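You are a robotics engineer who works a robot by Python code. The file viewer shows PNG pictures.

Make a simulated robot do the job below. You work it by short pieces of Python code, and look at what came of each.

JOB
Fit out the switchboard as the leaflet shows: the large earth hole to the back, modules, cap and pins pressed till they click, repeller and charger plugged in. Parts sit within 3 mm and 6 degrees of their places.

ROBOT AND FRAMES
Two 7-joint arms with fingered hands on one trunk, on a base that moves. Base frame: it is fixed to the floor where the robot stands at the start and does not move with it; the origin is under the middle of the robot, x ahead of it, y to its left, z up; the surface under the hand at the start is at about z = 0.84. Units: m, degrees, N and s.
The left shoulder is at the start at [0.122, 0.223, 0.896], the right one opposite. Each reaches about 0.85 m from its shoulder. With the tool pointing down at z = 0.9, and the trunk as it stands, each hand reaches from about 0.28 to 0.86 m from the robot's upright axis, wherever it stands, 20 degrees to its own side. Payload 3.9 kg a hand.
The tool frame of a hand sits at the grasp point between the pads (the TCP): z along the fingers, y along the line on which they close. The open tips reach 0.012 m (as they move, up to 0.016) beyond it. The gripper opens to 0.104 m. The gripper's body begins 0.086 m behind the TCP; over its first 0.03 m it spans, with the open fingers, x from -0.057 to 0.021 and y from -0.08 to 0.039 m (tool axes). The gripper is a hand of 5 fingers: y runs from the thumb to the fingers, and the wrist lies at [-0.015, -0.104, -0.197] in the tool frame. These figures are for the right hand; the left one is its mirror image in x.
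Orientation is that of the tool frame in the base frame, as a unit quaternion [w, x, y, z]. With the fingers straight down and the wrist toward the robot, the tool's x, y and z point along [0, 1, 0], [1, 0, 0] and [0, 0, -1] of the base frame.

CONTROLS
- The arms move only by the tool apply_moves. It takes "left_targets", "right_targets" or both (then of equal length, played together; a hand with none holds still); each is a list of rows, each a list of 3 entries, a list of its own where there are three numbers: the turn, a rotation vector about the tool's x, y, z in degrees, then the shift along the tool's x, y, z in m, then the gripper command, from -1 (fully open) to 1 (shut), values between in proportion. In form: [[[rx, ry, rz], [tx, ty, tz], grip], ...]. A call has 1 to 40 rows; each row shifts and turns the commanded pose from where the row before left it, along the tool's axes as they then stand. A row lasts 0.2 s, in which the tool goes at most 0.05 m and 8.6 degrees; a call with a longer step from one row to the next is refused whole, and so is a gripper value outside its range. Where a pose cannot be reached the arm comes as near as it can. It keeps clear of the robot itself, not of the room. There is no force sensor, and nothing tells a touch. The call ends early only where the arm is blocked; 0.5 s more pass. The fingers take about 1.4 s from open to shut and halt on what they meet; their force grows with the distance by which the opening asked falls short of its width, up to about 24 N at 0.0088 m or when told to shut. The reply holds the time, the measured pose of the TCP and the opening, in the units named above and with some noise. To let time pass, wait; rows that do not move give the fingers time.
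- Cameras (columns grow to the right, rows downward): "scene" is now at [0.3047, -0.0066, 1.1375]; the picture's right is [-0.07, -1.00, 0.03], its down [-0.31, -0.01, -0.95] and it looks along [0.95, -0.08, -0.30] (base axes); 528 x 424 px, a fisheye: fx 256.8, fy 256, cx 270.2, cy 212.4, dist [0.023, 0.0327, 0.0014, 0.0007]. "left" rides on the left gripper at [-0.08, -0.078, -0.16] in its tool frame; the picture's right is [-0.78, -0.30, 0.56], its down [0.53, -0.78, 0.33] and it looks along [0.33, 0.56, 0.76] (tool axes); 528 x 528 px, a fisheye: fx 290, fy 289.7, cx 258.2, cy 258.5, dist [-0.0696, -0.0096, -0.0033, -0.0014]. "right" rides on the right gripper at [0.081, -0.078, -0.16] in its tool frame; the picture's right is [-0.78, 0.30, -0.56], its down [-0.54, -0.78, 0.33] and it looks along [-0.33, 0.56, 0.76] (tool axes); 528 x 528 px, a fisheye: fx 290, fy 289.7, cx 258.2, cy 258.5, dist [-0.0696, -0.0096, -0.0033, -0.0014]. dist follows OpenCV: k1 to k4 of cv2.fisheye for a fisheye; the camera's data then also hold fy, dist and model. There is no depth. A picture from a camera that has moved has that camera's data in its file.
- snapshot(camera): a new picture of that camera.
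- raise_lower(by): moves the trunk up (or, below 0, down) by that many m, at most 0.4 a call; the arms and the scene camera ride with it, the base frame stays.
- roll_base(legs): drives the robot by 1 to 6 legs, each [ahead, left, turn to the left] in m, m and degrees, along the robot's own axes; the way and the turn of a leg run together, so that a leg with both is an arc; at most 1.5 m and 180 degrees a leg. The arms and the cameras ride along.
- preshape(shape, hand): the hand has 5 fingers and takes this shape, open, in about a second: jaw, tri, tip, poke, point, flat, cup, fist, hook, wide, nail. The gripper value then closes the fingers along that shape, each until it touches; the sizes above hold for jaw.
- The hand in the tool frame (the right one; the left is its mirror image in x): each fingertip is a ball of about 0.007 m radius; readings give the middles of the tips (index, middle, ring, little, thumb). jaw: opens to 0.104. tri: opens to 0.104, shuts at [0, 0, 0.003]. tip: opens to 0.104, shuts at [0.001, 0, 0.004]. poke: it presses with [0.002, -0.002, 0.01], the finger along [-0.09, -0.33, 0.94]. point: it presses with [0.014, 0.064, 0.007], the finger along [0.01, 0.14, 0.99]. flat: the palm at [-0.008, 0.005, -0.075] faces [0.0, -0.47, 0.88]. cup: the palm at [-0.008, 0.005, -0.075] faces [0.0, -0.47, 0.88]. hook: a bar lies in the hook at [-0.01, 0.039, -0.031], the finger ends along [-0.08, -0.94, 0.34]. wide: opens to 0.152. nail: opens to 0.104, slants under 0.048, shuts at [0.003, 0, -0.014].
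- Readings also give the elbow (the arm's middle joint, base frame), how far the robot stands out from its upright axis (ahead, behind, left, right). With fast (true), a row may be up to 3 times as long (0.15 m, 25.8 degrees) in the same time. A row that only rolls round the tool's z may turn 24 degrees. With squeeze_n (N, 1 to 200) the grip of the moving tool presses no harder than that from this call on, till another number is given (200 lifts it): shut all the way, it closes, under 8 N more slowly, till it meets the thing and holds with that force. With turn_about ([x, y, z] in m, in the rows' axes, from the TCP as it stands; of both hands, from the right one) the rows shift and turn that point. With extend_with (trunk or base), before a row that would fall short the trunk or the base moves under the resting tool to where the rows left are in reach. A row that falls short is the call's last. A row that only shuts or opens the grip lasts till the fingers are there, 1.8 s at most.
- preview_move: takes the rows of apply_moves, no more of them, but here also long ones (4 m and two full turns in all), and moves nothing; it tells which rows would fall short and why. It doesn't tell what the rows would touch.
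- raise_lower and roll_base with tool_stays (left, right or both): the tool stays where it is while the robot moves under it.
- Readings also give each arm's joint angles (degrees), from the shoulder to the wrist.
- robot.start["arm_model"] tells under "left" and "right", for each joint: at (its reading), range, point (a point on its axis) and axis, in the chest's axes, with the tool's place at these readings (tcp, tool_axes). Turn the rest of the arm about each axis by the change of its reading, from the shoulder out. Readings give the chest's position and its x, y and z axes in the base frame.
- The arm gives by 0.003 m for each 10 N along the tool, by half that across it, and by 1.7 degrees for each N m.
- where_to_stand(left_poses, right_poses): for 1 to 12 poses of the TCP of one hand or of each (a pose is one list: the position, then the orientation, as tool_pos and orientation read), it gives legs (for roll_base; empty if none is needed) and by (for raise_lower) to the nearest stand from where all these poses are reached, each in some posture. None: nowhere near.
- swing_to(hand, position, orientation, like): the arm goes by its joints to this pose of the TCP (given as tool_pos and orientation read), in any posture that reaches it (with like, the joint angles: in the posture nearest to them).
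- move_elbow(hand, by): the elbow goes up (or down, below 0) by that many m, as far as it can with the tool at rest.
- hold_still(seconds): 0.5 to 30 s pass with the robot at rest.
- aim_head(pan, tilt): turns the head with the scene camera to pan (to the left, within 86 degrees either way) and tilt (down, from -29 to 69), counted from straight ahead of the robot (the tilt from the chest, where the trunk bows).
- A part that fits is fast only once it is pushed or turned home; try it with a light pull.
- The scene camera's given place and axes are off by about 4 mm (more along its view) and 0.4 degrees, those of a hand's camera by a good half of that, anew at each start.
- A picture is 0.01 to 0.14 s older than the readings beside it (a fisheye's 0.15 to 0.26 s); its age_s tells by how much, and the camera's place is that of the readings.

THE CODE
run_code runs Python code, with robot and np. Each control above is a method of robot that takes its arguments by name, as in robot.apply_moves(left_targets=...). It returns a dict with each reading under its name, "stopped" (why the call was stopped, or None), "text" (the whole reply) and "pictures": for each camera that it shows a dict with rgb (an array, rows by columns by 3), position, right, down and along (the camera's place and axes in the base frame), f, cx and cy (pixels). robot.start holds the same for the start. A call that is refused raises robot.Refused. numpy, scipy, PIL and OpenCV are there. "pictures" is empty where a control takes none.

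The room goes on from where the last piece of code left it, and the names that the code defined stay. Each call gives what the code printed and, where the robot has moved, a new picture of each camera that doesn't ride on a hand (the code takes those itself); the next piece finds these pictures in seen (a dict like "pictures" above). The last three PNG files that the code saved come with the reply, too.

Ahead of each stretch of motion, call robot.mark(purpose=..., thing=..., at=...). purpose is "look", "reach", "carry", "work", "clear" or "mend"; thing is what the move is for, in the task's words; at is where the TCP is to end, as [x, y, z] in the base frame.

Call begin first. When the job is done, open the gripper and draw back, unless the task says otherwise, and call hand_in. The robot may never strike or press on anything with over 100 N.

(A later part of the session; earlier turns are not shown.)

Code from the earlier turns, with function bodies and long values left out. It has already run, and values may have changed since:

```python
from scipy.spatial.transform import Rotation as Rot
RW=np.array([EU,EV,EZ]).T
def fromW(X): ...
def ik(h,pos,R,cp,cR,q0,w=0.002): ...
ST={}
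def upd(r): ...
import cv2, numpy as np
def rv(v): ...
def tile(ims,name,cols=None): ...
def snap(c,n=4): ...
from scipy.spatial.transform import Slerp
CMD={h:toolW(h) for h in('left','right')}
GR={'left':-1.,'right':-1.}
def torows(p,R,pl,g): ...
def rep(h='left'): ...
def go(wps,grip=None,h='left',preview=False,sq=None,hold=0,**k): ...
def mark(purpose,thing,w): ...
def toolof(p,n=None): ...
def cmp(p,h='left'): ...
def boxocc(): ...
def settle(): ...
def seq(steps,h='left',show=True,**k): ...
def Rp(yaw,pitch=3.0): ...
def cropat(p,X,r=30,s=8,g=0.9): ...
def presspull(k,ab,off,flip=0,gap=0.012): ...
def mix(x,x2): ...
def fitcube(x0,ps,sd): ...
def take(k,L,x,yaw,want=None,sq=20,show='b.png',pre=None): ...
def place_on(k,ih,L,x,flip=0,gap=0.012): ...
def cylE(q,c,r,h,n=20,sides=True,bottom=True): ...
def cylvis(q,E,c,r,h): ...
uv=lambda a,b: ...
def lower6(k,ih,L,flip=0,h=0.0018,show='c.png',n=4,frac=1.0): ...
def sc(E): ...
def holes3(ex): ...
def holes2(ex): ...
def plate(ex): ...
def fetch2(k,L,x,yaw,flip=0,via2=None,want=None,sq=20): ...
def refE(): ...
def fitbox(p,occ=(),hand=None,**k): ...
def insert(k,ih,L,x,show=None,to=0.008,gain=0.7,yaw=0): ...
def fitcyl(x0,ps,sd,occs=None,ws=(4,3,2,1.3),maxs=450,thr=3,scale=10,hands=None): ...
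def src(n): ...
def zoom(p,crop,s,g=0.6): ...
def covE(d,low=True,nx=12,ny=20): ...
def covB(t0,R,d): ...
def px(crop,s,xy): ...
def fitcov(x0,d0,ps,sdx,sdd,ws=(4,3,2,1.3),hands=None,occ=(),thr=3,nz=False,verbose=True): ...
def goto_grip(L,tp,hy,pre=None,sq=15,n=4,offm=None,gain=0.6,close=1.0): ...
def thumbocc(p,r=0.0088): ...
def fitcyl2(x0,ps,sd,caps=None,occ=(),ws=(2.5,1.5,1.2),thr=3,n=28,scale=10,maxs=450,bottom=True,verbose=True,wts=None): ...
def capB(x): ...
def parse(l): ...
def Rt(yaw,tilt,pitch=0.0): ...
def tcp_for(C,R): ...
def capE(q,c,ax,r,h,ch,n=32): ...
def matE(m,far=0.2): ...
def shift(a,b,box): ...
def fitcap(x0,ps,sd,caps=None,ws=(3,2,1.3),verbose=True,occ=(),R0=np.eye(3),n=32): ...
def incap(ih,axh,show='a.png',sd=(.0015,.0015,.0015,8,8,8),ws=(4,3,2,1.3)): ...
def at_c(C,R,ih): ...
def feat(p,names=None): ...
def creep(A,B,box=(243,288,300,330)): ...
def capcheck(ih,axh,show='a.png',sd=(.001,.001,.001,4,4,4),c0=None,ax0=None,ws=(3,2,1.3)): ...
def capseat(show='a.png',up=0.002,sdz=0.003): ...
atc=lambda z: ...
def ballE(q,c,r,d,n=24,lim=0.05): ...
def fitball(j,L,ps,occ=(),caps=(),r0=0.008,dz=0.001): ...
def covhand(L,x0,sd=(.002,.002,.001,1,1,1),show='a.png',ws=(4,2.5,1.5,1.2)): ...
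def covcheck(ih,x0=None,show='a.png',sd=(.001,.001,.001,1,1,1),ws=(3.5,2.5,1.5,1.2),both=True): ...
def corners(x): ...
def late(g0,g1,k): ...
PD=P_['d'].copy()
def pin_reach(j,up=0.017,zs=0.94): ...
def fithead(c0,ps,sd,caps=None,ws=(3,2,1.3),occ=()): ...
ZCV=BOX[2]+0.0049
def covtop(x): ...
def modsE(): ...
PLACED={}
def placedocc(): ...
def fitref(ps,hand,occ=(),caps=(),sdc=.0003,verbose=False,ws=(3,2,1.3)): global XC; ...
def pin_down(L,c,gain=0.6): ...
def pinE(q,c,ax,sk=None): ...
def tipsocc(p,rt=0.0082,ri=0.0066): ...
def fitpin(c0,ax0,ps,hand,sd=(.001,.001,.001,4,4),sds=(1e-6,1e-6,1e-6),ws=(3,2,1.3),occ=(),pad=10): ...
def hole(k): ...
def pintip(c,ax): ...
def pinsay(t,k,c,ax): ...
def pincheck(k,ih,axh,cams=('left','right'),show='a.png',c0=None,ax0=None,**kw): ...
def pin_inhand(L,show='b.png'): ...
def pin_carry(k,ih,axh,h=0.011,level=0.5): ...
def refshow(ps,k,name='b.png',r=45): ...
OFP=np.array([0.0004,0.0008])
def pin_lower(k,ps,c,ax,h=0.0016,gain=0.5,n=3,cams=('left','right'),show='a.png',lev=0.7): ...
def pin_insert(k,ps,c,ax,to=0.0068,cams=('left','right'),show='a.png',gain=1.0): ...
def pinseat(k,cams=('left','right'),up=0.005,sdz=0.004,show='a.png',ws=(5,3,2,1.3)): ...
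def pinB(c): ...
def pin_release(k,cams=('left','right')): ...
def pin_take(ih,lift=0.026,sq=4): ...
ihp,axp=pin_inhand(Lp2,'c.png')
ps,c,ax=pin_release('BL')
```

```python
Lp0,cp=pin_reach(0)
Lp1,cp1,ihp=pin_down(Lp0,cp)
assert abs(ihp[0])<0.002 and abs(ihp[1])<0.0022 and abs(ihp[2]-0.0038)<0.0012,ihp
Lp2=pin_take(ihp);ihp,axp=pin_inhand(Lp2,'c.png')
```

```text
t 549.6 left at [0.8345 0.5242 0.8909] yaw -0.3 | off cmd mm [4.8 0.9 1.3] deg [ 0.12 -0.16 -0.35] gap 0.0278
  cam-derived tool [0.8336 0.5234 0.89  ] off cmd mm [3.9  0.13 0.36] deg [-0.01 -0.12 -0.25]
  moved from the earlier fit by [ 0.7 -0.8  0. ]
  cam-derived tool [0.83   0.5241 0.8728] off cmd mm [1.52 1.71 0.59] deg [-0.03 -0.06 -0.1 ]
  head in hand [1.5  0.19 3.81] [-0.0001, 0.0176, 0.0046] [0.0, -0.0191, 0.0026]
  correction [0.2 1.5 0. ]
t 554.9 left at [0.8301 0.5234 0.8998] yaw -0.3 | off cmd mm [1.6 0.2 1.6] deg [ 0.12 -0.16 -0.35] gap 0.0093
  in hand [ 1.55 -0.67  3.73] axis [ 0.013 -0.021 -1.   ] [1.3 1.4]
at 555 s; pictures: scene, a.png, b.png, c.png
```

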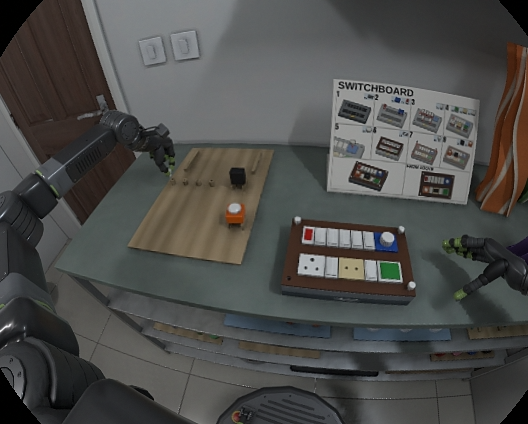

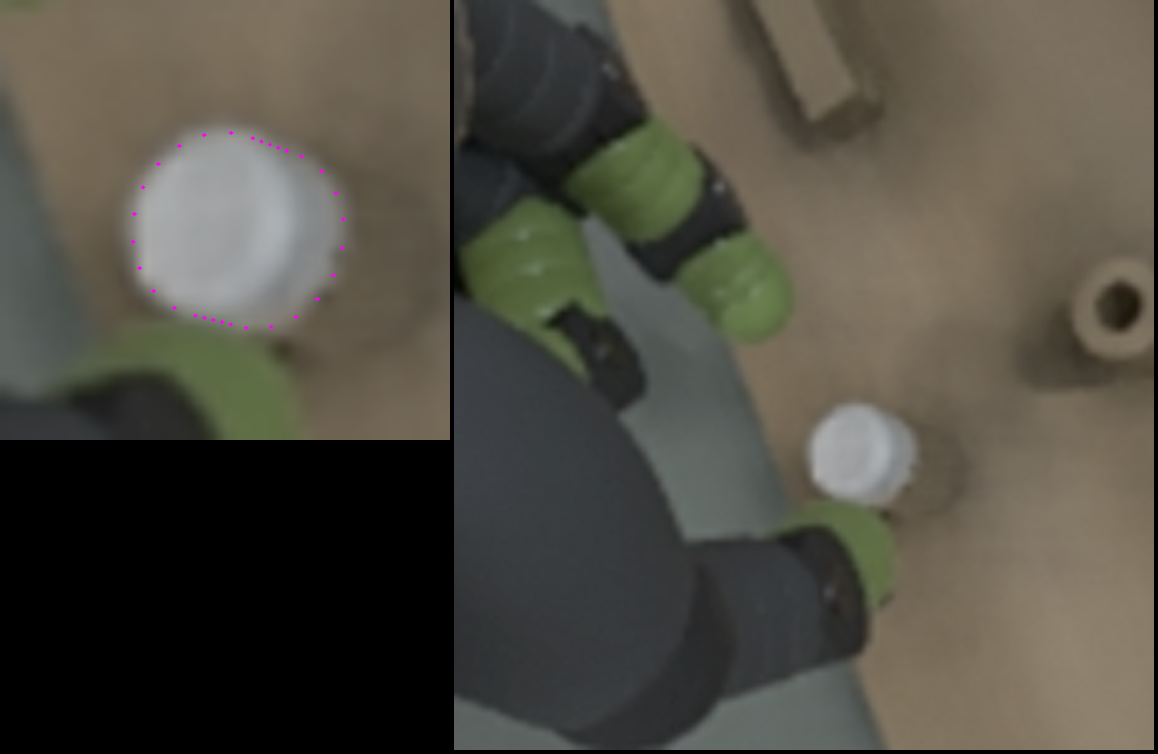

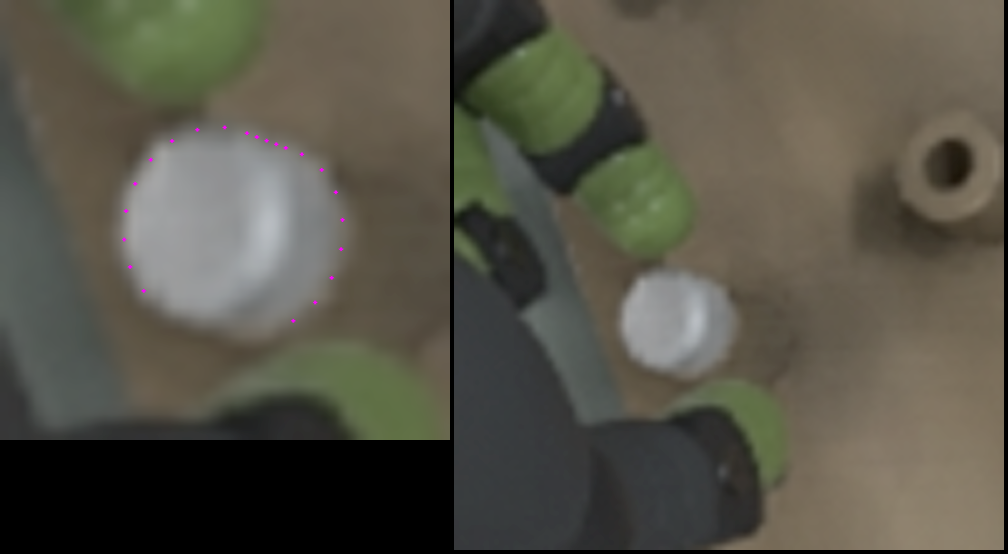

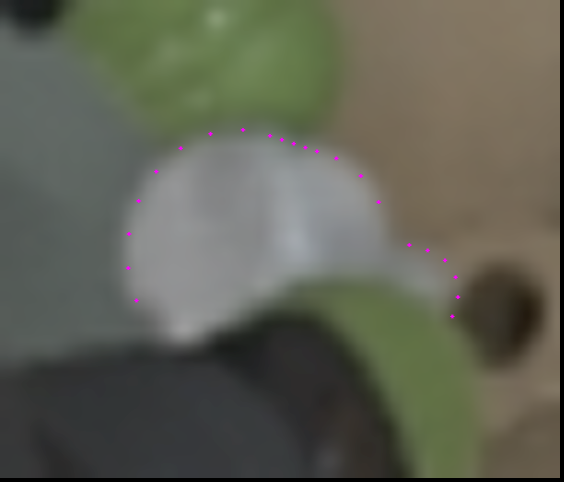

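```python
pin_carry('FL',ihp,axp,level=0.3)
ps,c,ax,s=pincheck('FL',ihp,axp,ws=(4,3,2,1.3),sd=(.001,.001,.0007,4,4))
refshow(ps,'FL',r=32);print(ST['left_joint angles'])
```

```text
t 559.5 left at [0.549 0.14  0.918] yaw -0.3 | off cmd mm [-0.9  0.9 -0.5] deg [-0.16 -0.04 -0.35] gap 0.0093
  ref pts [228, 229] med [0.16, 0.19] cover off [0.37 0.65] -0.17
  cam-derived tool [0.5496 0.1402 0.9174] off cmd mm [-0.26  1.12 -1.12] deg [-0.01  0.01 -0.12]
  prior: tip err mm [-0.27  1.12] head err [-0.43  1.31] tip above cover 9.9 head above cover 25.4 lean [-0.5  0.5]
  fit: tip err mm [0.36 1.26] head err [-0.28  1.17] tip above cover 10.1 head above cover 25.6 lean [-1.9 -0.3]
[112.1, 33.7, -94.1, 140.5, 68.0, -99.2, 114.5]
at 560 s; pictures: scene, a.png, b.png
```

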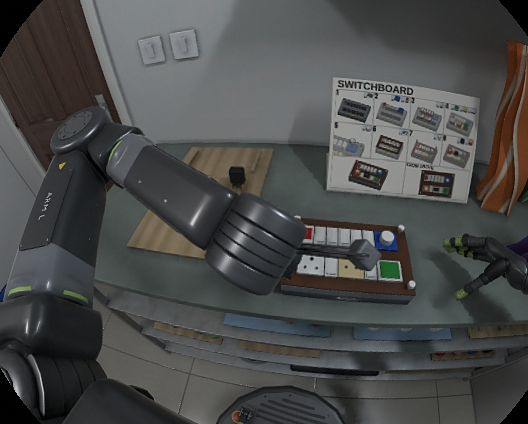

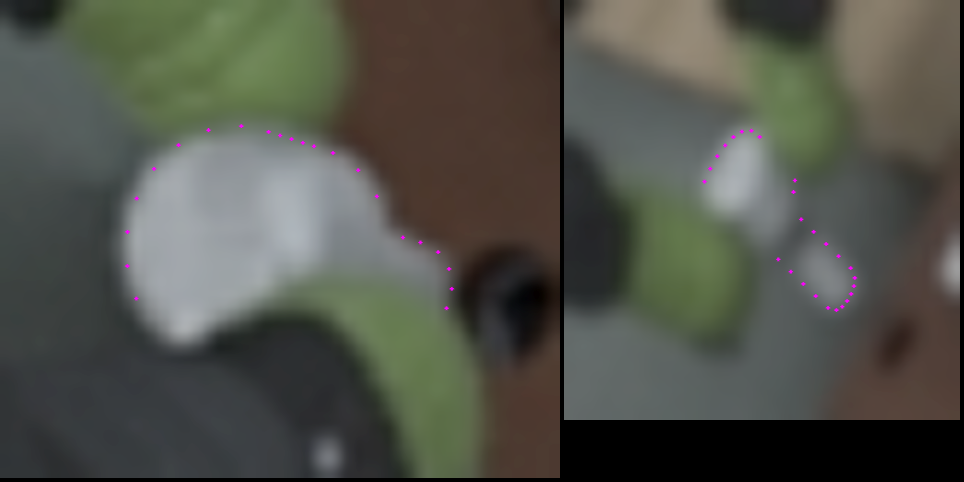

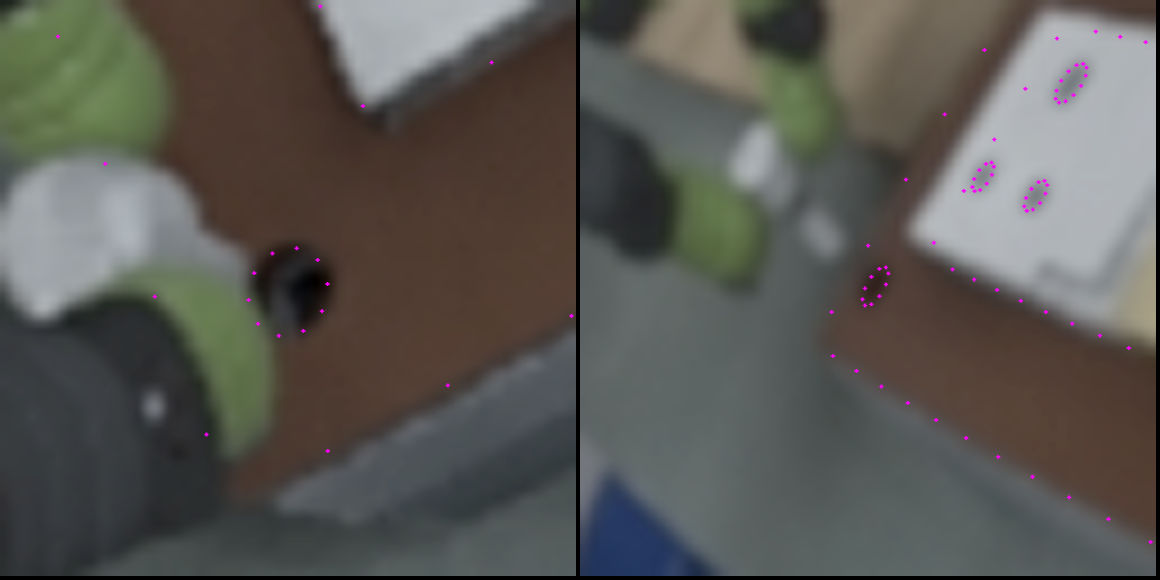

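```python
ps,c,ax=pin_lower('FL',ps,c,ax,gain=0.5,n=3,lev=0.5)
```

```text
ref pts [219, 227] med [0.17, 0.19] cover off [0.41 0.7 ] -0.15
  cam-derived tool [0.5499 0.1384 0.9104] off cmd mm [0.3  0.36 0.37] deg [ 0.07  0.21 -0.12]
  prior: tip err mm [ 0.15 -0.57] head err [-0.1  -0.64] tip above cover 3.1 head above cover 18.6 lean [-0.7 -0.2]
  fit: tip err mm [-0.06 -0.51] head err [-0.36 -0.57] tip above cover 3.2 head above cover 18.7 lean [-0.9 -0.2]
at 561 s; pictures: scene, a.png
```

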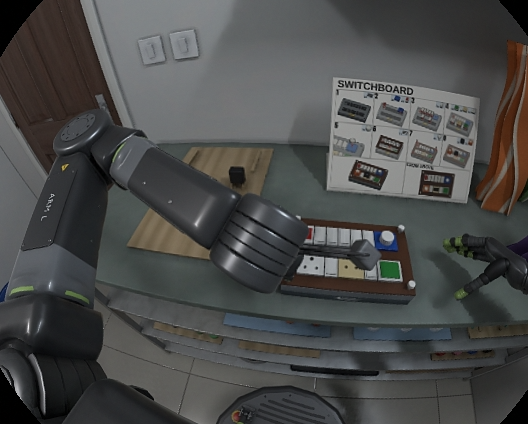

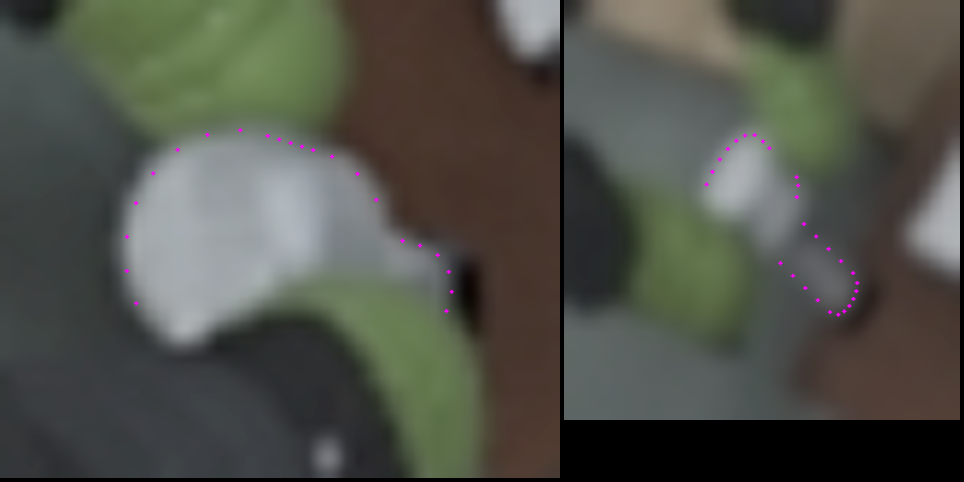

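```python
ps,c,ax=pin_insert('FL',ps,c,ax,to=0.0056,gain=0.7,show='c.png')
assert c[2]-PD[1]/2-ZCV<0.009
ps,c,ax=pin_release('FL')
```

```text
t 563.2 left at [0.5485 0.1394 0.8986] yaw -0.2 | off cmd mm [-1.1  1.   1.7] deg [ 0.08  0.1  -0.19] gap 0.0097
  ref pts [220, 218] med [0.16, 0.2] cover off [0.4  0.69] -0.13
  cam-derived tool [0.5497 0.1397 0.8985] off cmd mm [0.06 1.33 1.56] deg [ 0.    0.11 -0.12]
  prior: tip err mm [-0.21  0.79] head err [-0.54  0.75] tip above cover -8.7 head above cover 6.8 lean [-1.  -0.1]
  fit: tip err mm [0.22 0.7 ] head err [-0.33  0.85] tip above cover -8.1 head above cover 7.4 lean [-1.6  0.4]
  ref pts [219, 216] med [0.13, 0.2] cover off [0.42 0.73] -0.13
  cam-derived tool [0.5494 0.1407 0.8991] off cmd mm [-0.26  2.31 -0.82] deg [ 0.06  0.17 -0.12]
  prior: tip err mm [-0.01 -0.01] head err [-0.01 -0.01] tip above cover -8.5 head above cover 7.0 lean [0. 0.]
  fit: tip err mm [-0.55  0.28] head err [-0.33  0.15] tip above cover -8.0 head above cover 7.5 lean [ 0.7 -0.4]
at 565 s; pictures: scene, c.png, a.png, b.png
```

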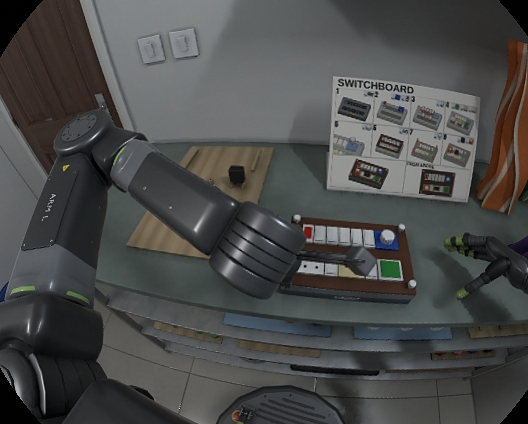

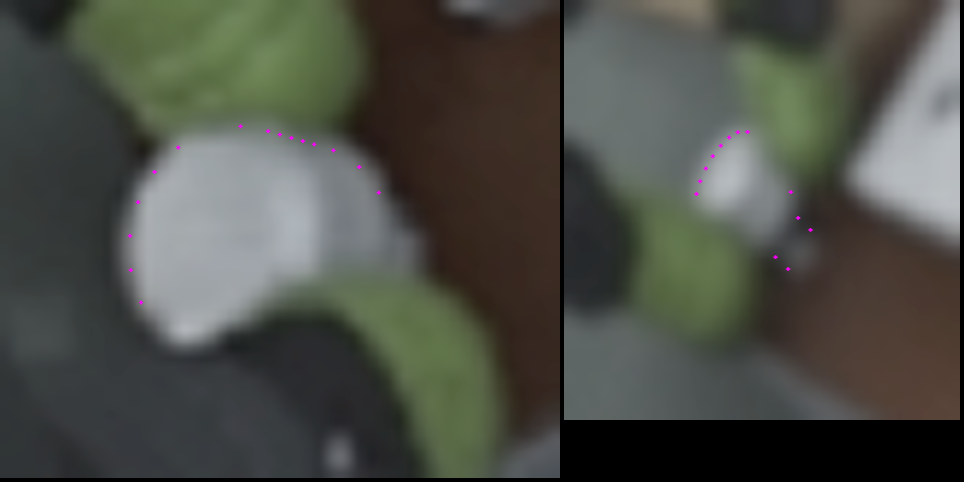

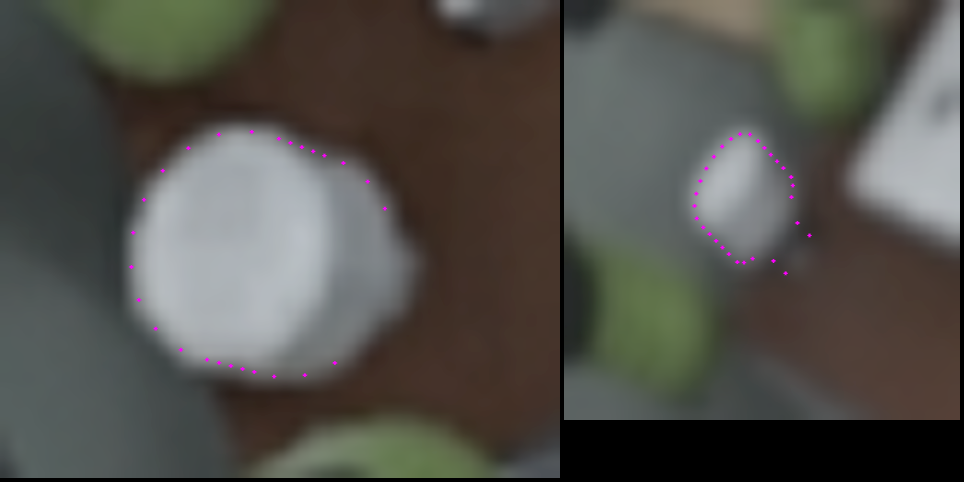

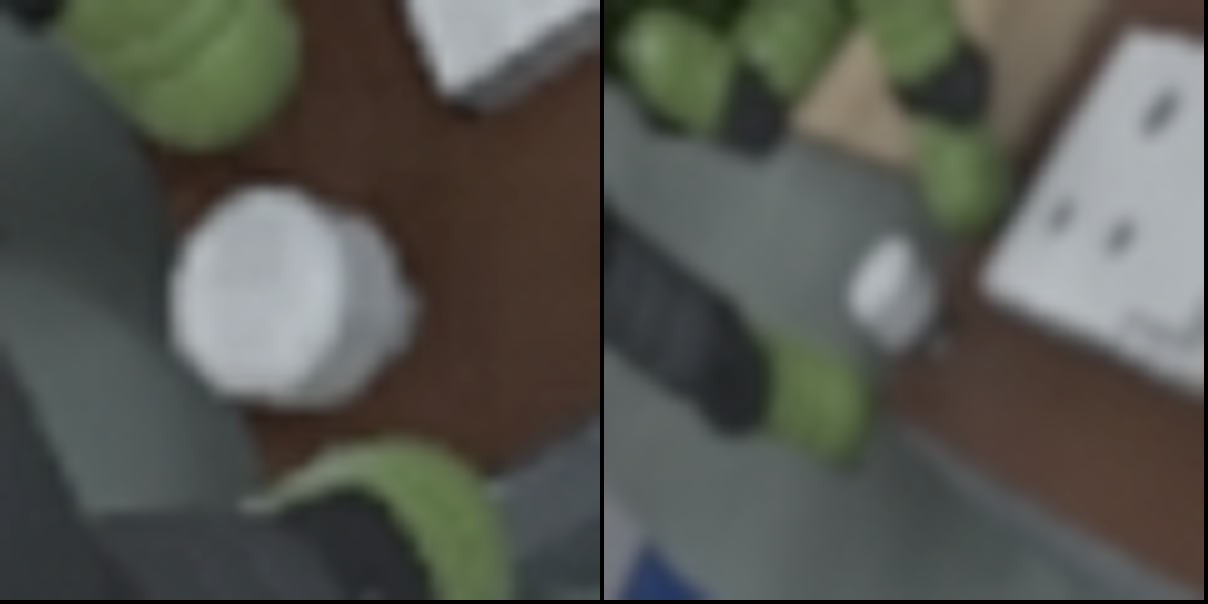

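```python
FD=np.array([0.09,-0.33,0.94]);FD/=np.linalg.norm(FD);PK=np.array([-0.002,-0.002,0.010])
def Rpoke(yaw,frac=1.0):
    R=Rp(yaw,0);d=R@FD;w=np.cross(d,[0,0,-1.]);w=w/np.linalg.norm(w)*np.arccos(-d[2]);return rv(w*frac)@R
p,R=CMD['left']
for yaw in (0,15,30,45):
    Rk=Rpoke(yaw);out=[]
    wps=[(p+[0,0,0.03],R)]
    for k in ('FL','BL','BR','FR'):
        tp=hole(k)+[0,0,0.008]-Rk@PK;wps+=[(tp+[0,0,0.03],Rk),(tp-[0,0,0.008],Rk),(tp+[0,0,0.03],Rk)]
    rows=torows(p,R,wps,0.0);t=robot.preview_move(left_targets=rows)['text'];print(yaw,t[:260].replace('\n',' | '))
    for k in ('FL','FR'):
        tp=hole(k)+[0,0,0.008]-Rk@PK
        r=ik('left',fromW(tp),RW@Rk,np.array(ST['chest position']),np.array(ST['chest axes']).T,np.array(ST['left_joint angles']));print('    ',k,r[0].round(0),round(r[1],1),'cam',(tp+Rk@np.array([-0.08,-0.078,-0.16])).round(3))
```

```text
Traceback (most recent call last):
  File "code166", line 10, in <module>
    rows=torows(p,R,wps,0.0);t=robot.preview_move(left_targets=rows)['text'];print(yaw,t[:260].replace('\n',' | '))
ValueError: not enough values to unpack (expected 3, got 2)
at 565 s; pictures: none, as the robot has not moved
```

```python
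for yaw in (0,15,30,45):
    Rk=Rpoke(yaw);out=[]
    wps=[(p+[0,0,0.03],R)]
    for k in ('FL','BL','BR','FR'):
        tp=hole(k)+[0,0,0.008]-Rk@PK;wps+=[(tp+[0,0,0.03],Rk),(tp-[0,0,0.008],Rk),(tp+[0,0,0.03],Rk)]
    rows=torows(p,R,[(a_,b_,0) for a_,b_ in wps],0.0);t=robot.preview_move(left_targets=rows)['text'];print(yaw,t[:260].replace('\n',' | '))
    for k in ('FL','FR'):
        tp=hole(k)+[0,0,0.008]-Rk@PK
        r=ik('left',fromW(tp),RW@Rk,np.array(ST['chest position']),np.array(ST['chest axes']).T,np.array(ST['left_joint angles']));print('    ',k,r[0].round(0),round(r[1],1),'cam',(tp+Rk@np.array([-0.08,-0.078,-0.16])).round(3))
```

```text
0 left hand would fall short: row 2, 3, 4, 5 (row 2: joint 4 at its end (1 is at the shoulder); short by 0.006 m and 14.0 degrees; another posture of the arm reaches the last pose; with extend_with the robot looks for a place from which the rows are in reach) | le
     FL [ 128.   16. -119.  144.   56.  -96.  143.] 22.2 cam [0.42  0.077 1.034]
     FR [ 115.  -12. -105.  111.   55. -102.  135.] 0.0 cam [ 0.42  -0.149  1.034]
15 left hand would fall short: row 2, 3, 4 (row 2: joint 4 at its end (1 is at the shoulder); short by 0.003 m and 14.0 degrees; another posture of the arm reaches the last pose; with extend_with the robot looks for a place from which the rows are in reach) | left 
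     FL [ 128.    9. -118.  144.   65. -103.  160.] 4.0 cam [0.441 0.046 1.034]
     FR [ 120.  -20. -107.  101.   69. -105.  145.] 0.0 cam [ 0.441 -0.18   1.034]
30 left hand would fall short: row 11, 12, 13 (row 11: the arm would meet the robot's body; short by 0.03 m and 0.0 degrees; the last pose is in reach with the trunk moved by 0.1 m; with extend_with the robot looks for a place from which the rows are in reach) | le
     FL [ 127.    4. -116.  138.   78. -107.  169.] 0.0 cam [0.469 0.021 1.034]
     FR [ 114.  -23. -104.   91.   73. -115.  149.] 3.0 cam [ 0.469 -0.205  1.034]
45 left hand would fall short: row 3, 8, 10, 11, 12, 13 (row 3: the arm would meet the robot's body; short by 0.008 m and 0.0 degrees; no clear posture reaches the last pose from here; it does with the base -0.071 m ahead and -0.071 to the left; it does with the 
     FL [ 121.    4. -111.  128.   87. -115.  172.] 4.8 cam [0.503 0.004 1.034]
     FR [ 116.  -23. -105.   85.   83. -115.  156.] 15.2 cam [ 0.503 -0.222  1.034]
at 565 s; pictures: scene
```

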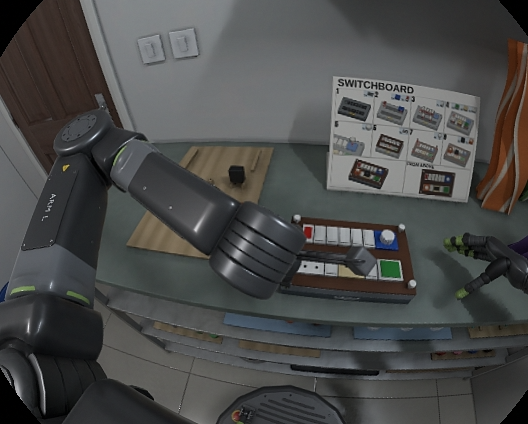

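```python
for yaw,fr in ((0,0.3),(5,0.45),(12,0.6),(-30,0.5),(-60,1),(-90,1)):
    Rk=Rpoke(yaw,fr);tp=hole('FL')+[0,0,0.008]-Rk@PK
    t=go([(p+[0,0,0.028],R),(tp+[0,0,0.03],Rk),(tp-[0,0,0.008],Rk)],preview=True,rnd=0.008);print(yaw,fr,t[:120].replace('\n',' | '))
```

```text
0 0.3 every row is in reach | left fingertips at the last pose, as now bent (base frame): [[0.589, -0.014, 0.892], [0.563, 0.004
5 0.45 left hand would fall short: row 4 (row 4: joint 4 at its end (1 is at the shoulder); short by 0.011 m and 1.0 degrees; t
12 0.6 every row is in reach | left fingertips at the last pose, as now bent (base frame): [[0.588, -0.009, 0.894], [0.554, 0.004
-30 0.5 left hand would fall short: row 4, 5, 6, 7, 8 (row 4: joint 4 at its end (1 is at the shoulder); short by 0.001 m and 6.
-60 1 left hand would fall short: row 4, 5, 6, 7, 8, 9, 10, 11, 12 (row 4: joint 4 at its end (1 is at the shoulder); short by
-90 1 left hand would fall short: row 5, 6 (row 5: joint 4 at its end (1 is at the shoulder); short by 0.001 m and 7.0 degrees
at 565 s; pictures: scene
```

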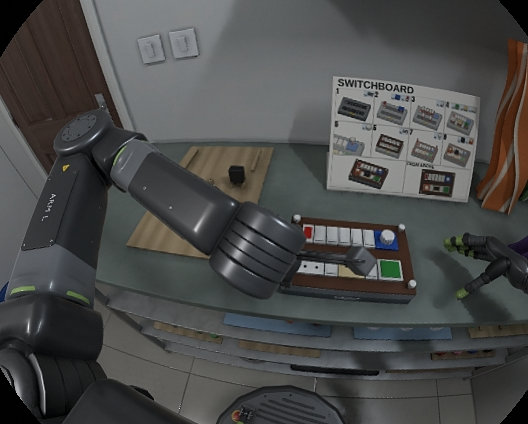

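```python
Rk=Rpoke(15,0.6);top=lambda k,h=0:hole(k)+[0,0,0.008+h];tp=top('FL',0.026)-Rk@PK
wps=[(p+[0,0,0.02],R),(tp,Rk)]
t=go(wps+[(tp-[0,0,0.034],Rk)],preview=True,rnd=0.008);assert t.startswith('every row'),t
mark('work','pin',top('FL')-Rk@PK);go(wps,rnd=0.008)
upd(robot.preshape(shape='poke',hand='left'));GR['left']=-1;settle()
L=snap('left');Rr=snap('right');fitref([L,Rr],L,verbose=True);cmp(L);print(ST['left_fingertips'],ST['left_finger_gap'],ST['left_joint angles'])
tile([zoom(L,(130,170,400,420),3.5,0.8),zoom(Rr,(0,200,130,330),7,0.8)],'a.png')
```

```text
t 567.1 left at [0.5474 0.1445 0.93  ] yaw 15.2 | off cmd mm [-1.3  1.6  1.7] deg [ 0.31 -0.31 -0.12] gap 0.0239
  ref pts [229, 227] med [0.15, 0.2] cover off [0.44 0.64] -0.13
  cam-derived tool [0.5485 0.1443 0.9288] off cmd mm [-0.15  1.36  0.5 ] deg [ 0.24 -0.09 -0.07]
[[-0.0019, 0.0002, 0.003], [0.0089, -0.0045, -0.0472], [0.0247, -0.0071, -0.0553], [0.0369, -0.0094, -0.0616], [-0.006, -0.0023, -0.041]] 0.0 [124.6, 20.9, -105.9, 143.3, 70.1, -104.9, 144.5]
at 569 s; pictures: scene, a.png
```

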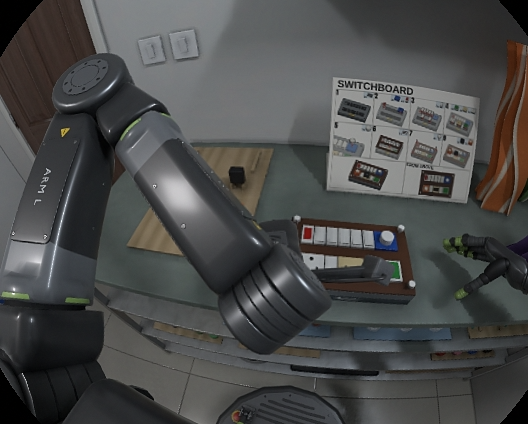

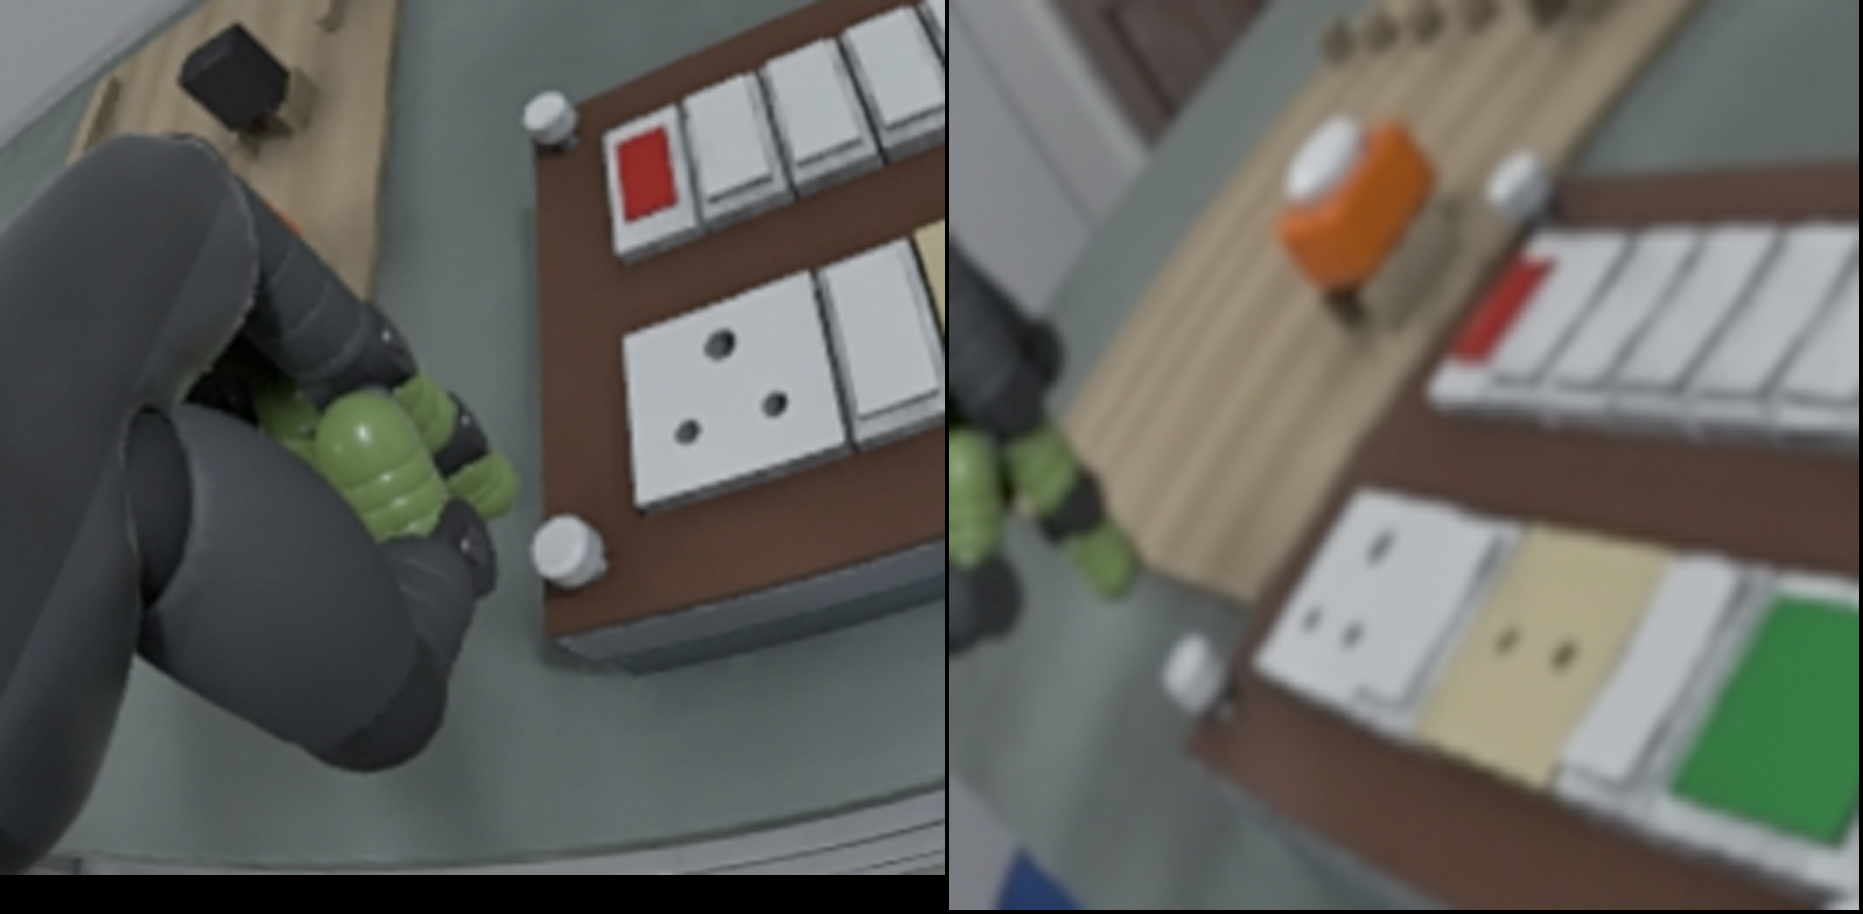

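```python
BC=np.array([-0.0019,0.0002,0.003]);RB=0.008
def pin_press(k,L,over=0.005,gain=0.5,show='a.png',n=5):
    a,Ra=toolof(L);p,R=CMD['left'];off=a-p;ball=a+Ra@BC;tgt=top(k)+[-0.0007,0,RB]
    d=tgt-ball;d[:2]-=gain*(OFP-off[:2]);d[2]+=off[2];assert np.linalg.norm(d[:2])<0.005 and -0.035<d[2]<0,d
    p0=p+d;seq([(p0+[0,0,0.011],None,2),(p0-[0,0,over],None,n)],show=False);settle();rep();print('  finger',ST['left_fingertips'][0])
    ps,c,ax,s=pinseat(k,up=0.001,sdz=0.003,show='c.png',ws=(4,3,2,1.3));a,Ra=toolof(ps[0]);T=np.array(ST['left_fingertips'][0])
    print('  ball over seated top mm',((a+Ra@T-top(k))*1e3).round(1))
    tile([cropat(p_,hole(k)+[0,0,0.008],30,10,0.8) for p_ in ps],show);return p0,ps,c
p0,ps,c=pin_press('FL',L)
```

```text
t 571.6 left at [0.5466 0.1398 0.9035] yaw 15.2 | off cmd mm [-0.6 -1.3  5.5] deg [ 0.03 -0.8  -0.15] gap 0.0
  finger [-0.0019, 0.0002, 0.003]
  ref pts [226, 215] med [0.15, 0.2] cover off [0.41 0.74] -0.1
  cam-derived tool [0.5471 0.1406 0.9027] off cmd mm [-0.15 -0.52  4.76] deg [-0.01 -0.68 -0.09]
  prior: tip err mm [ 0.03 -0.02] head err [ 0.03 -0.02] tip above cover -14.5 head above cover 1.0 lean [0. 0.]
  fit: tip err mm [ 0.08 -0.29] head err [ 0.18 -0.27] tip above cover -14.4 head above cover 1.1 lean [0.3 0.1]
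  ball over seated top mm [-0.9 -1.6  7.8]
at 572 s; pictures: scene, c.png, a.png
```

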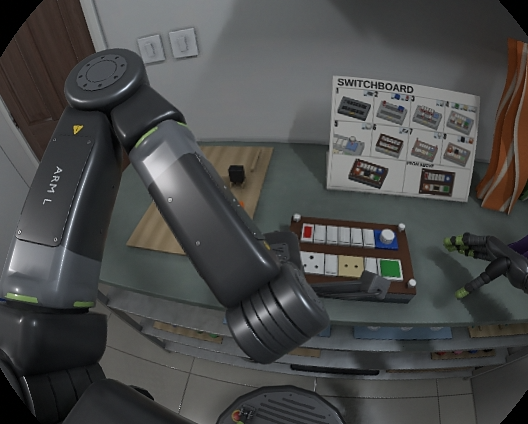

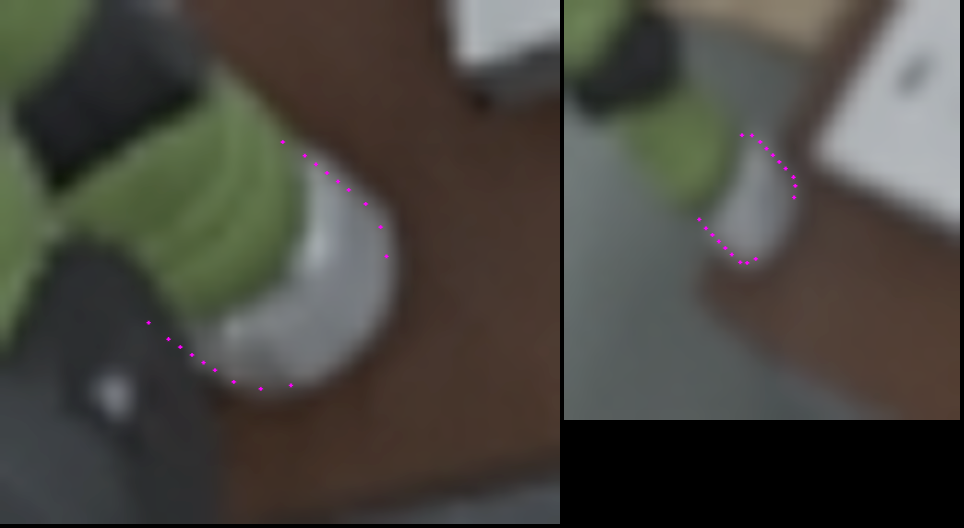

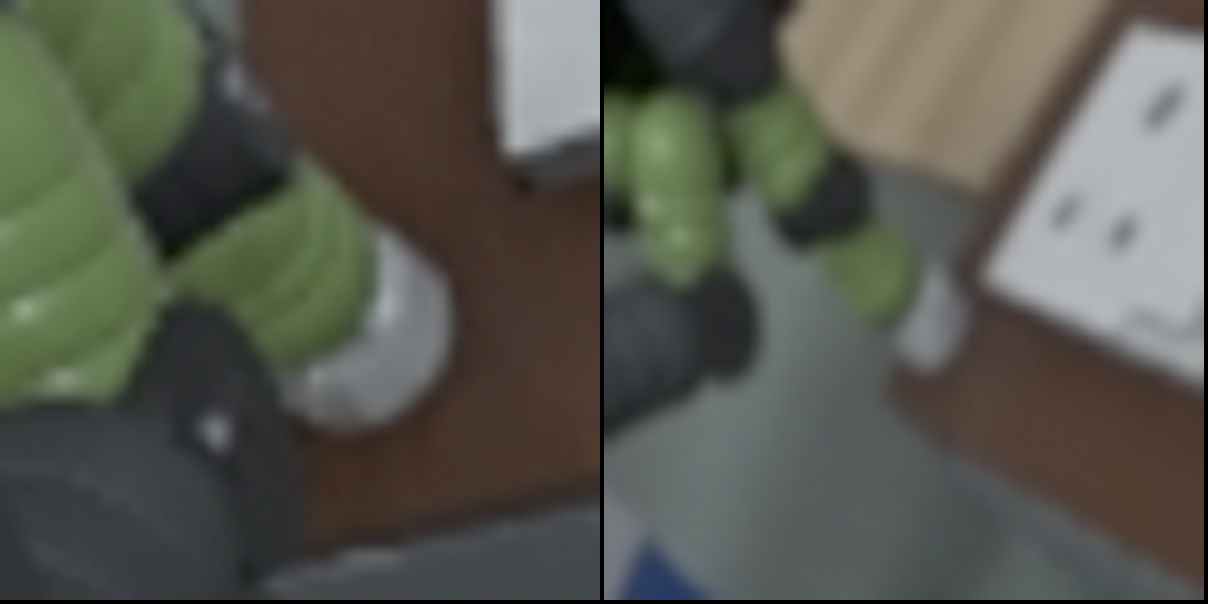

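```python
def pokeocc(p):
    a,R=toolof(p);T=np.array(p['st']['left_fingertips']);d=-FD
    return [(a+R@(T[0]+d*s),0.0072+s*0.06) for s in np.arange(0,0.06,0.004)]+[(a+R@np.array([-0.002,-0.025,-0.036]),0.012),(a+R@T[4],0.009)]
def headz(k,ps,occf=pokeocc,up=0.0007,show=None,lab=''):
    h=hole(k);caps=occf(ps[0]) if occf else [];out=[]
    for pp in ([ps[0]],[ps[1]],ps):
        c,ims=fithead(h+[0,0,PD[1]/2+up],pp,[.00025,.00025,.002],caps=[caps]*len(pp),occ=boxocc(),ws=(3,2,1.3));out.append((c[2]-PD[1]/2-ZCV)*1e3)
    print('  %s head above cover (left, right, both) mm'%(lab or k),np.round(out,2),'xy',((c-h)*1e3)[:2].round(2))
    if show: tile(ims,show)
    return c,ims
c,im1=headz('FL',ps)
seq([(p0-[0,0,0.008],None,2)],show=False);settle();rep();print(ST['left_fingertips'][0])
ps=[snap('left'),snap('right')];fitref(ps,ps[0]);cmp(ps[0]);c,im2=headz('FL',ps);tile(im1+im2,'a.png')
a,Ra=toolof(ps[0]);print('  ball over seated top mm',((a+Ra@np.array(ST['left_fingertips'][0])-top('FL'))*1e3).round(1))
```

```text
FL head above cover (left, right, both) mm [0.45 0.87 0.7 ] xy [ 0.14 -0.23]
t 572.7 left at [0.5463 0.1396 0.9036] yaw 15.1 | off cmd mm [-1.  -1.6  8.6] deg [ 0.02 -1.06 -0.23] gap 0.0
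[-0.0019, 0.0002, 0.003]
  cam-derived tool [0.5469 0.1405 0.9027] off cmd mm [-0.34 -0.59  7.67] deg [-0.09 -1.06 -0.06]
  FL head above cover (left, right, both) mm [0.34 0.74 0.56] xy [ 0.23 -0.3 ]
  ball over seated top mm [-1.1 -1.7  7.7]
at 573 s; pictures: scene, a.png
```

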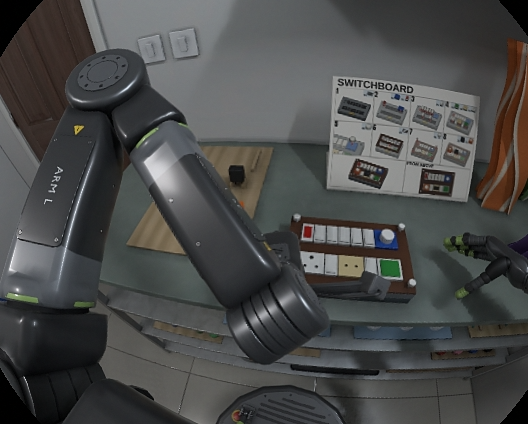

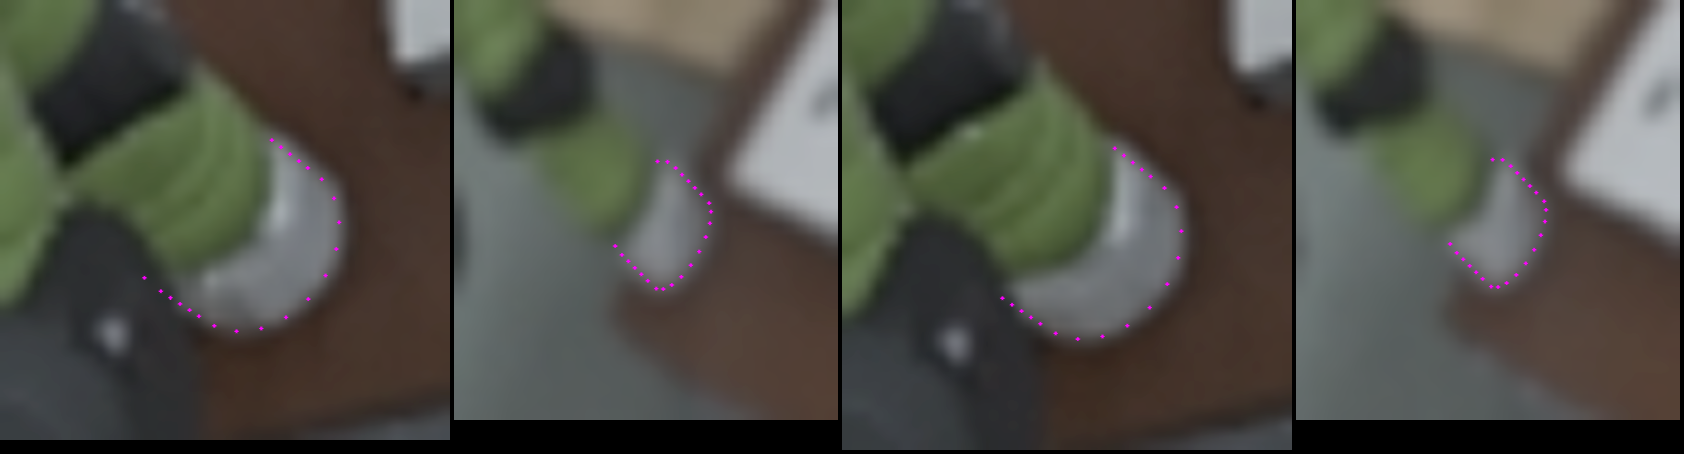

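```python
def pin_hover(k,yaw,frac=0.6,h=0.017,zs=0.934):
    Rk=Rpoke(yaw,frac);tp=top(k)+[-0.0007,0,RB+h]-Rk@BC;p,R=CMD['left']
    a=p.copy();a[2]=zs-0.006;b=tp.copy();b[2]=zs-0.003;m=(a+b)/2;m[2]=zs+0.004
    wps=[(a,R),(m,Slerp([0,1],Rot.from_matrix([R,Rk]))(0.5).as_matrix()),(b,Rk),(tp,Rk)]
    t=go(wps+[(tp-[0,0,h+0.007],Rk)],preview=True,rnd=0.012,v=0.04);assert t.startswith('every row'),t
    mark('work','pin',tp-[0,0,h]);go(wps,rnd=0.012,v=0.04);settle();L=snap('left');Rr=snap('right');fitref([L,Rr],L);cmp(L);return L
def pin_press(k,L,over=0.007,gain=0.6,show='a.png',n=5):
    a,Ra=toolof(L);p,R=CMD['left'];off=a-p;ball=a+Ra@BC;tgt=top(k)+[-0.0005,0.0005,RB]
    d=tgt-ball;d[:2]-=gain*(OFP-off[:2]);d[2]+=off[2];assert np.linalg.norm(d[:2])<0.005 and -0.035<d[2]<0,d
    p0=p+d;seq([(p0+[0,0,0.011],None,1),(p0-[0,0,over],None,n)],show=False);settle();rep();print('  finger',ST['left_fingertips'][0])
    ps=[snap('left'),snap('right')];fitref(ps,ps[0]);cmp(ps[0]);c,ims=headz(k,ps);a,Ra=toolof(ps[0]);T=np.array(ST['left_fingertips'][0])
    print('  ball over seated top mm',((a+Ra@T-top(k))*1e3).round(1))
    tile(ims+[cropat(p_,hole(k)+[0,0,0.008],30,7,0.8) for p_ in ps],show);PLACED[k]=pinB(c);return p0,ps,c
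PLACED['FL']=pinB(c)
L=pin_hover('BL',12);PLACED.pop('BL');p0,ps,c=pin_press('BL',L)
```

```text
t 574.6 left at [0.6833 0.1447 0.9181] yaw 11.9 | off cmd mm [-0.2  2.5 -1.9] deg [ 0.27  0.17 -0.38] gap 0.0
  cam-derived tool [0.6835 0.1442 0.9183] off cmd mm [ 0.02  1.97 -1.64] deg [ 0.24  0.19 -0.34]
t 577.2 left at [0.6829 0.1431 0.9029] yaw 12.0 | off cmd mm [-0.5  1.7  6.9] deg [-0.11 -0.69 -0.42] gap 0.0
  finger [-0.0019, 0.0002, 0.003]
  cam-derived tool [0.6835 0.1422 0.9038] off cmd mm [0.07 0.75 7.79] deg [-0.08 -0.57 -0.39]
  BL head above cover (left, right, both) mm [0.91 0.23 0.83] xy [ 0.29 -0.34]
  ball over seated top mm [-0.6 -0.   8.8]
at 577 s; pictures: scene, a.png
```

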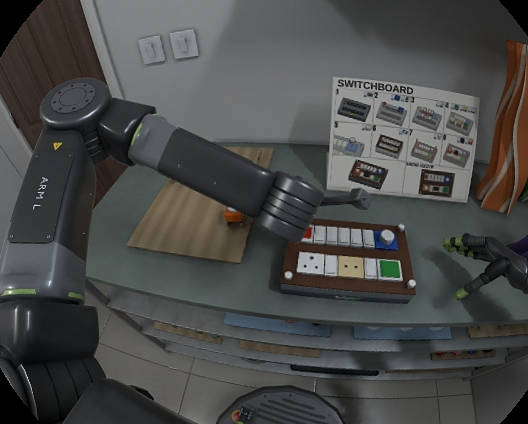

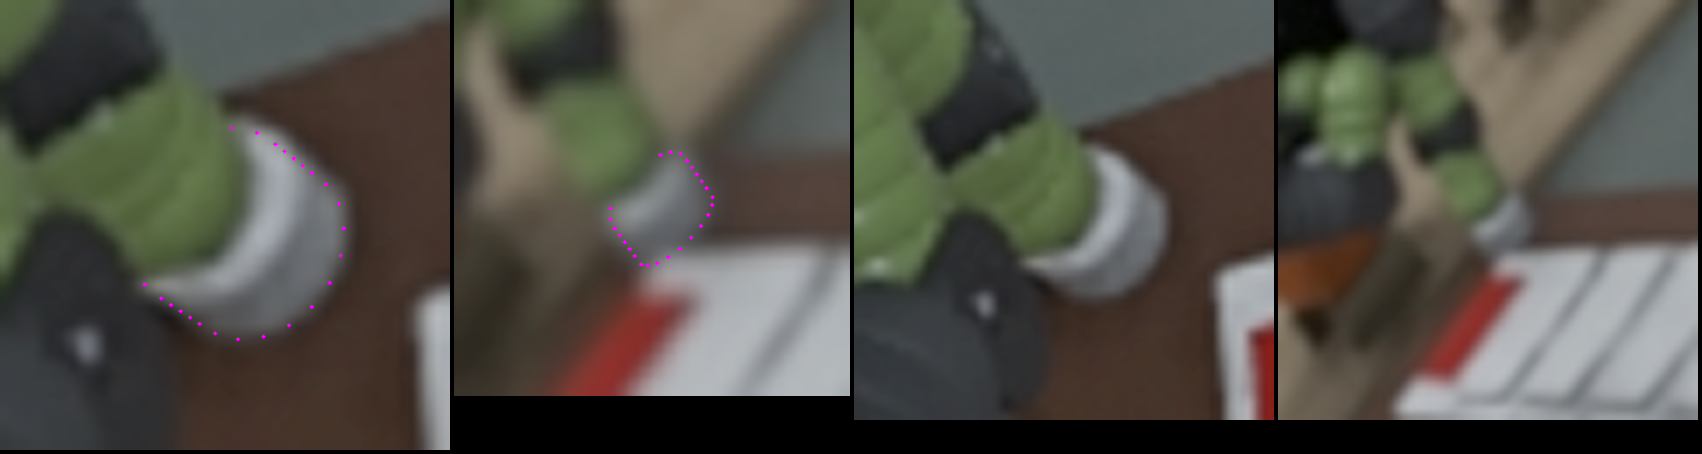

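```python
L=pin_hover('BR',5);PLACED.pop('BR');p0,ps,c=pin_press('BR',L)
assert c[2]-PD[1]/2-ZCV<0.0014
L=pin_hover('FR',0);PLACED.pop('FR');p0,ps,c=pin_press('FR',L,show='b.png')
```

```text
t 579.4 left at [ 0.6838 -0.0813  0.9186] yaw 5.1 | off cmd mm [ 0.4  2.4 -1.4] deg [ 0.31  0.09 -0.15] gap 0.0
  cam-derived tool [ 0.6847 -0.0806  0.9181] off cmd mm [ 1.28  3.05 -1.85] deg [ 0.24  0.03 -0.17]
t 582.1 left at [ 0.6848 -0.0849  0.8989] yaw 5.3 | off cmd mm [1.9 0.  2.9] deg [ 0.13 -0.35 -0.  ] gap 0.0
  finger [-0.0025, 0.0013, 0.0031]
  cam-derived tool [ 0.6851 -0.0836  0.8996] off cmd mm [2.15 1.32 3.61] deg [ 0.1  -0.3   0.04]
  BR head above cover (left, right, both) mm [0.26 0.49 0.43] xy [ 0.1  -0.23]
  ball over seated top mm [ 2.  -0.4  4.8]
t 583.9 left at [ 0.5487 -0.0835  0.9176] yaw 0.5 | off cmd mm [ 1.   0.1 -2.4] deg [-0.01 -0.15  0.14] gap 0.0
  cam-derived tool [ 0.5468 -0.085   0.9192] off cmd mm [-0.84 -1.39 -0.78] deg [ 0.02 -0.14  0.19]
t 586.5 left at [ 0.5495 -0.0821  0.8991] yaw 0.2 | off cmd mm [1.6 0.8 3.1] deg [-0.13 -0.35 -0.12] gap 0.0
  finger [-0.0019, 0.0012, 0.0028]
  cam-derived tool [ 0.5495 -0.0819  0.8992] off cmd mm [1.56 1.04 3.19] deg [-0.09 -0.2  -0.11]
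  FR head above cover (left, right, both) mm [0.7  0.44 0.75] xy [-0.06 -0.19]
  ball over seated top mm [2.1 1.6 4.6]
at 587 s; pictures: scene, a.png, b.png
```

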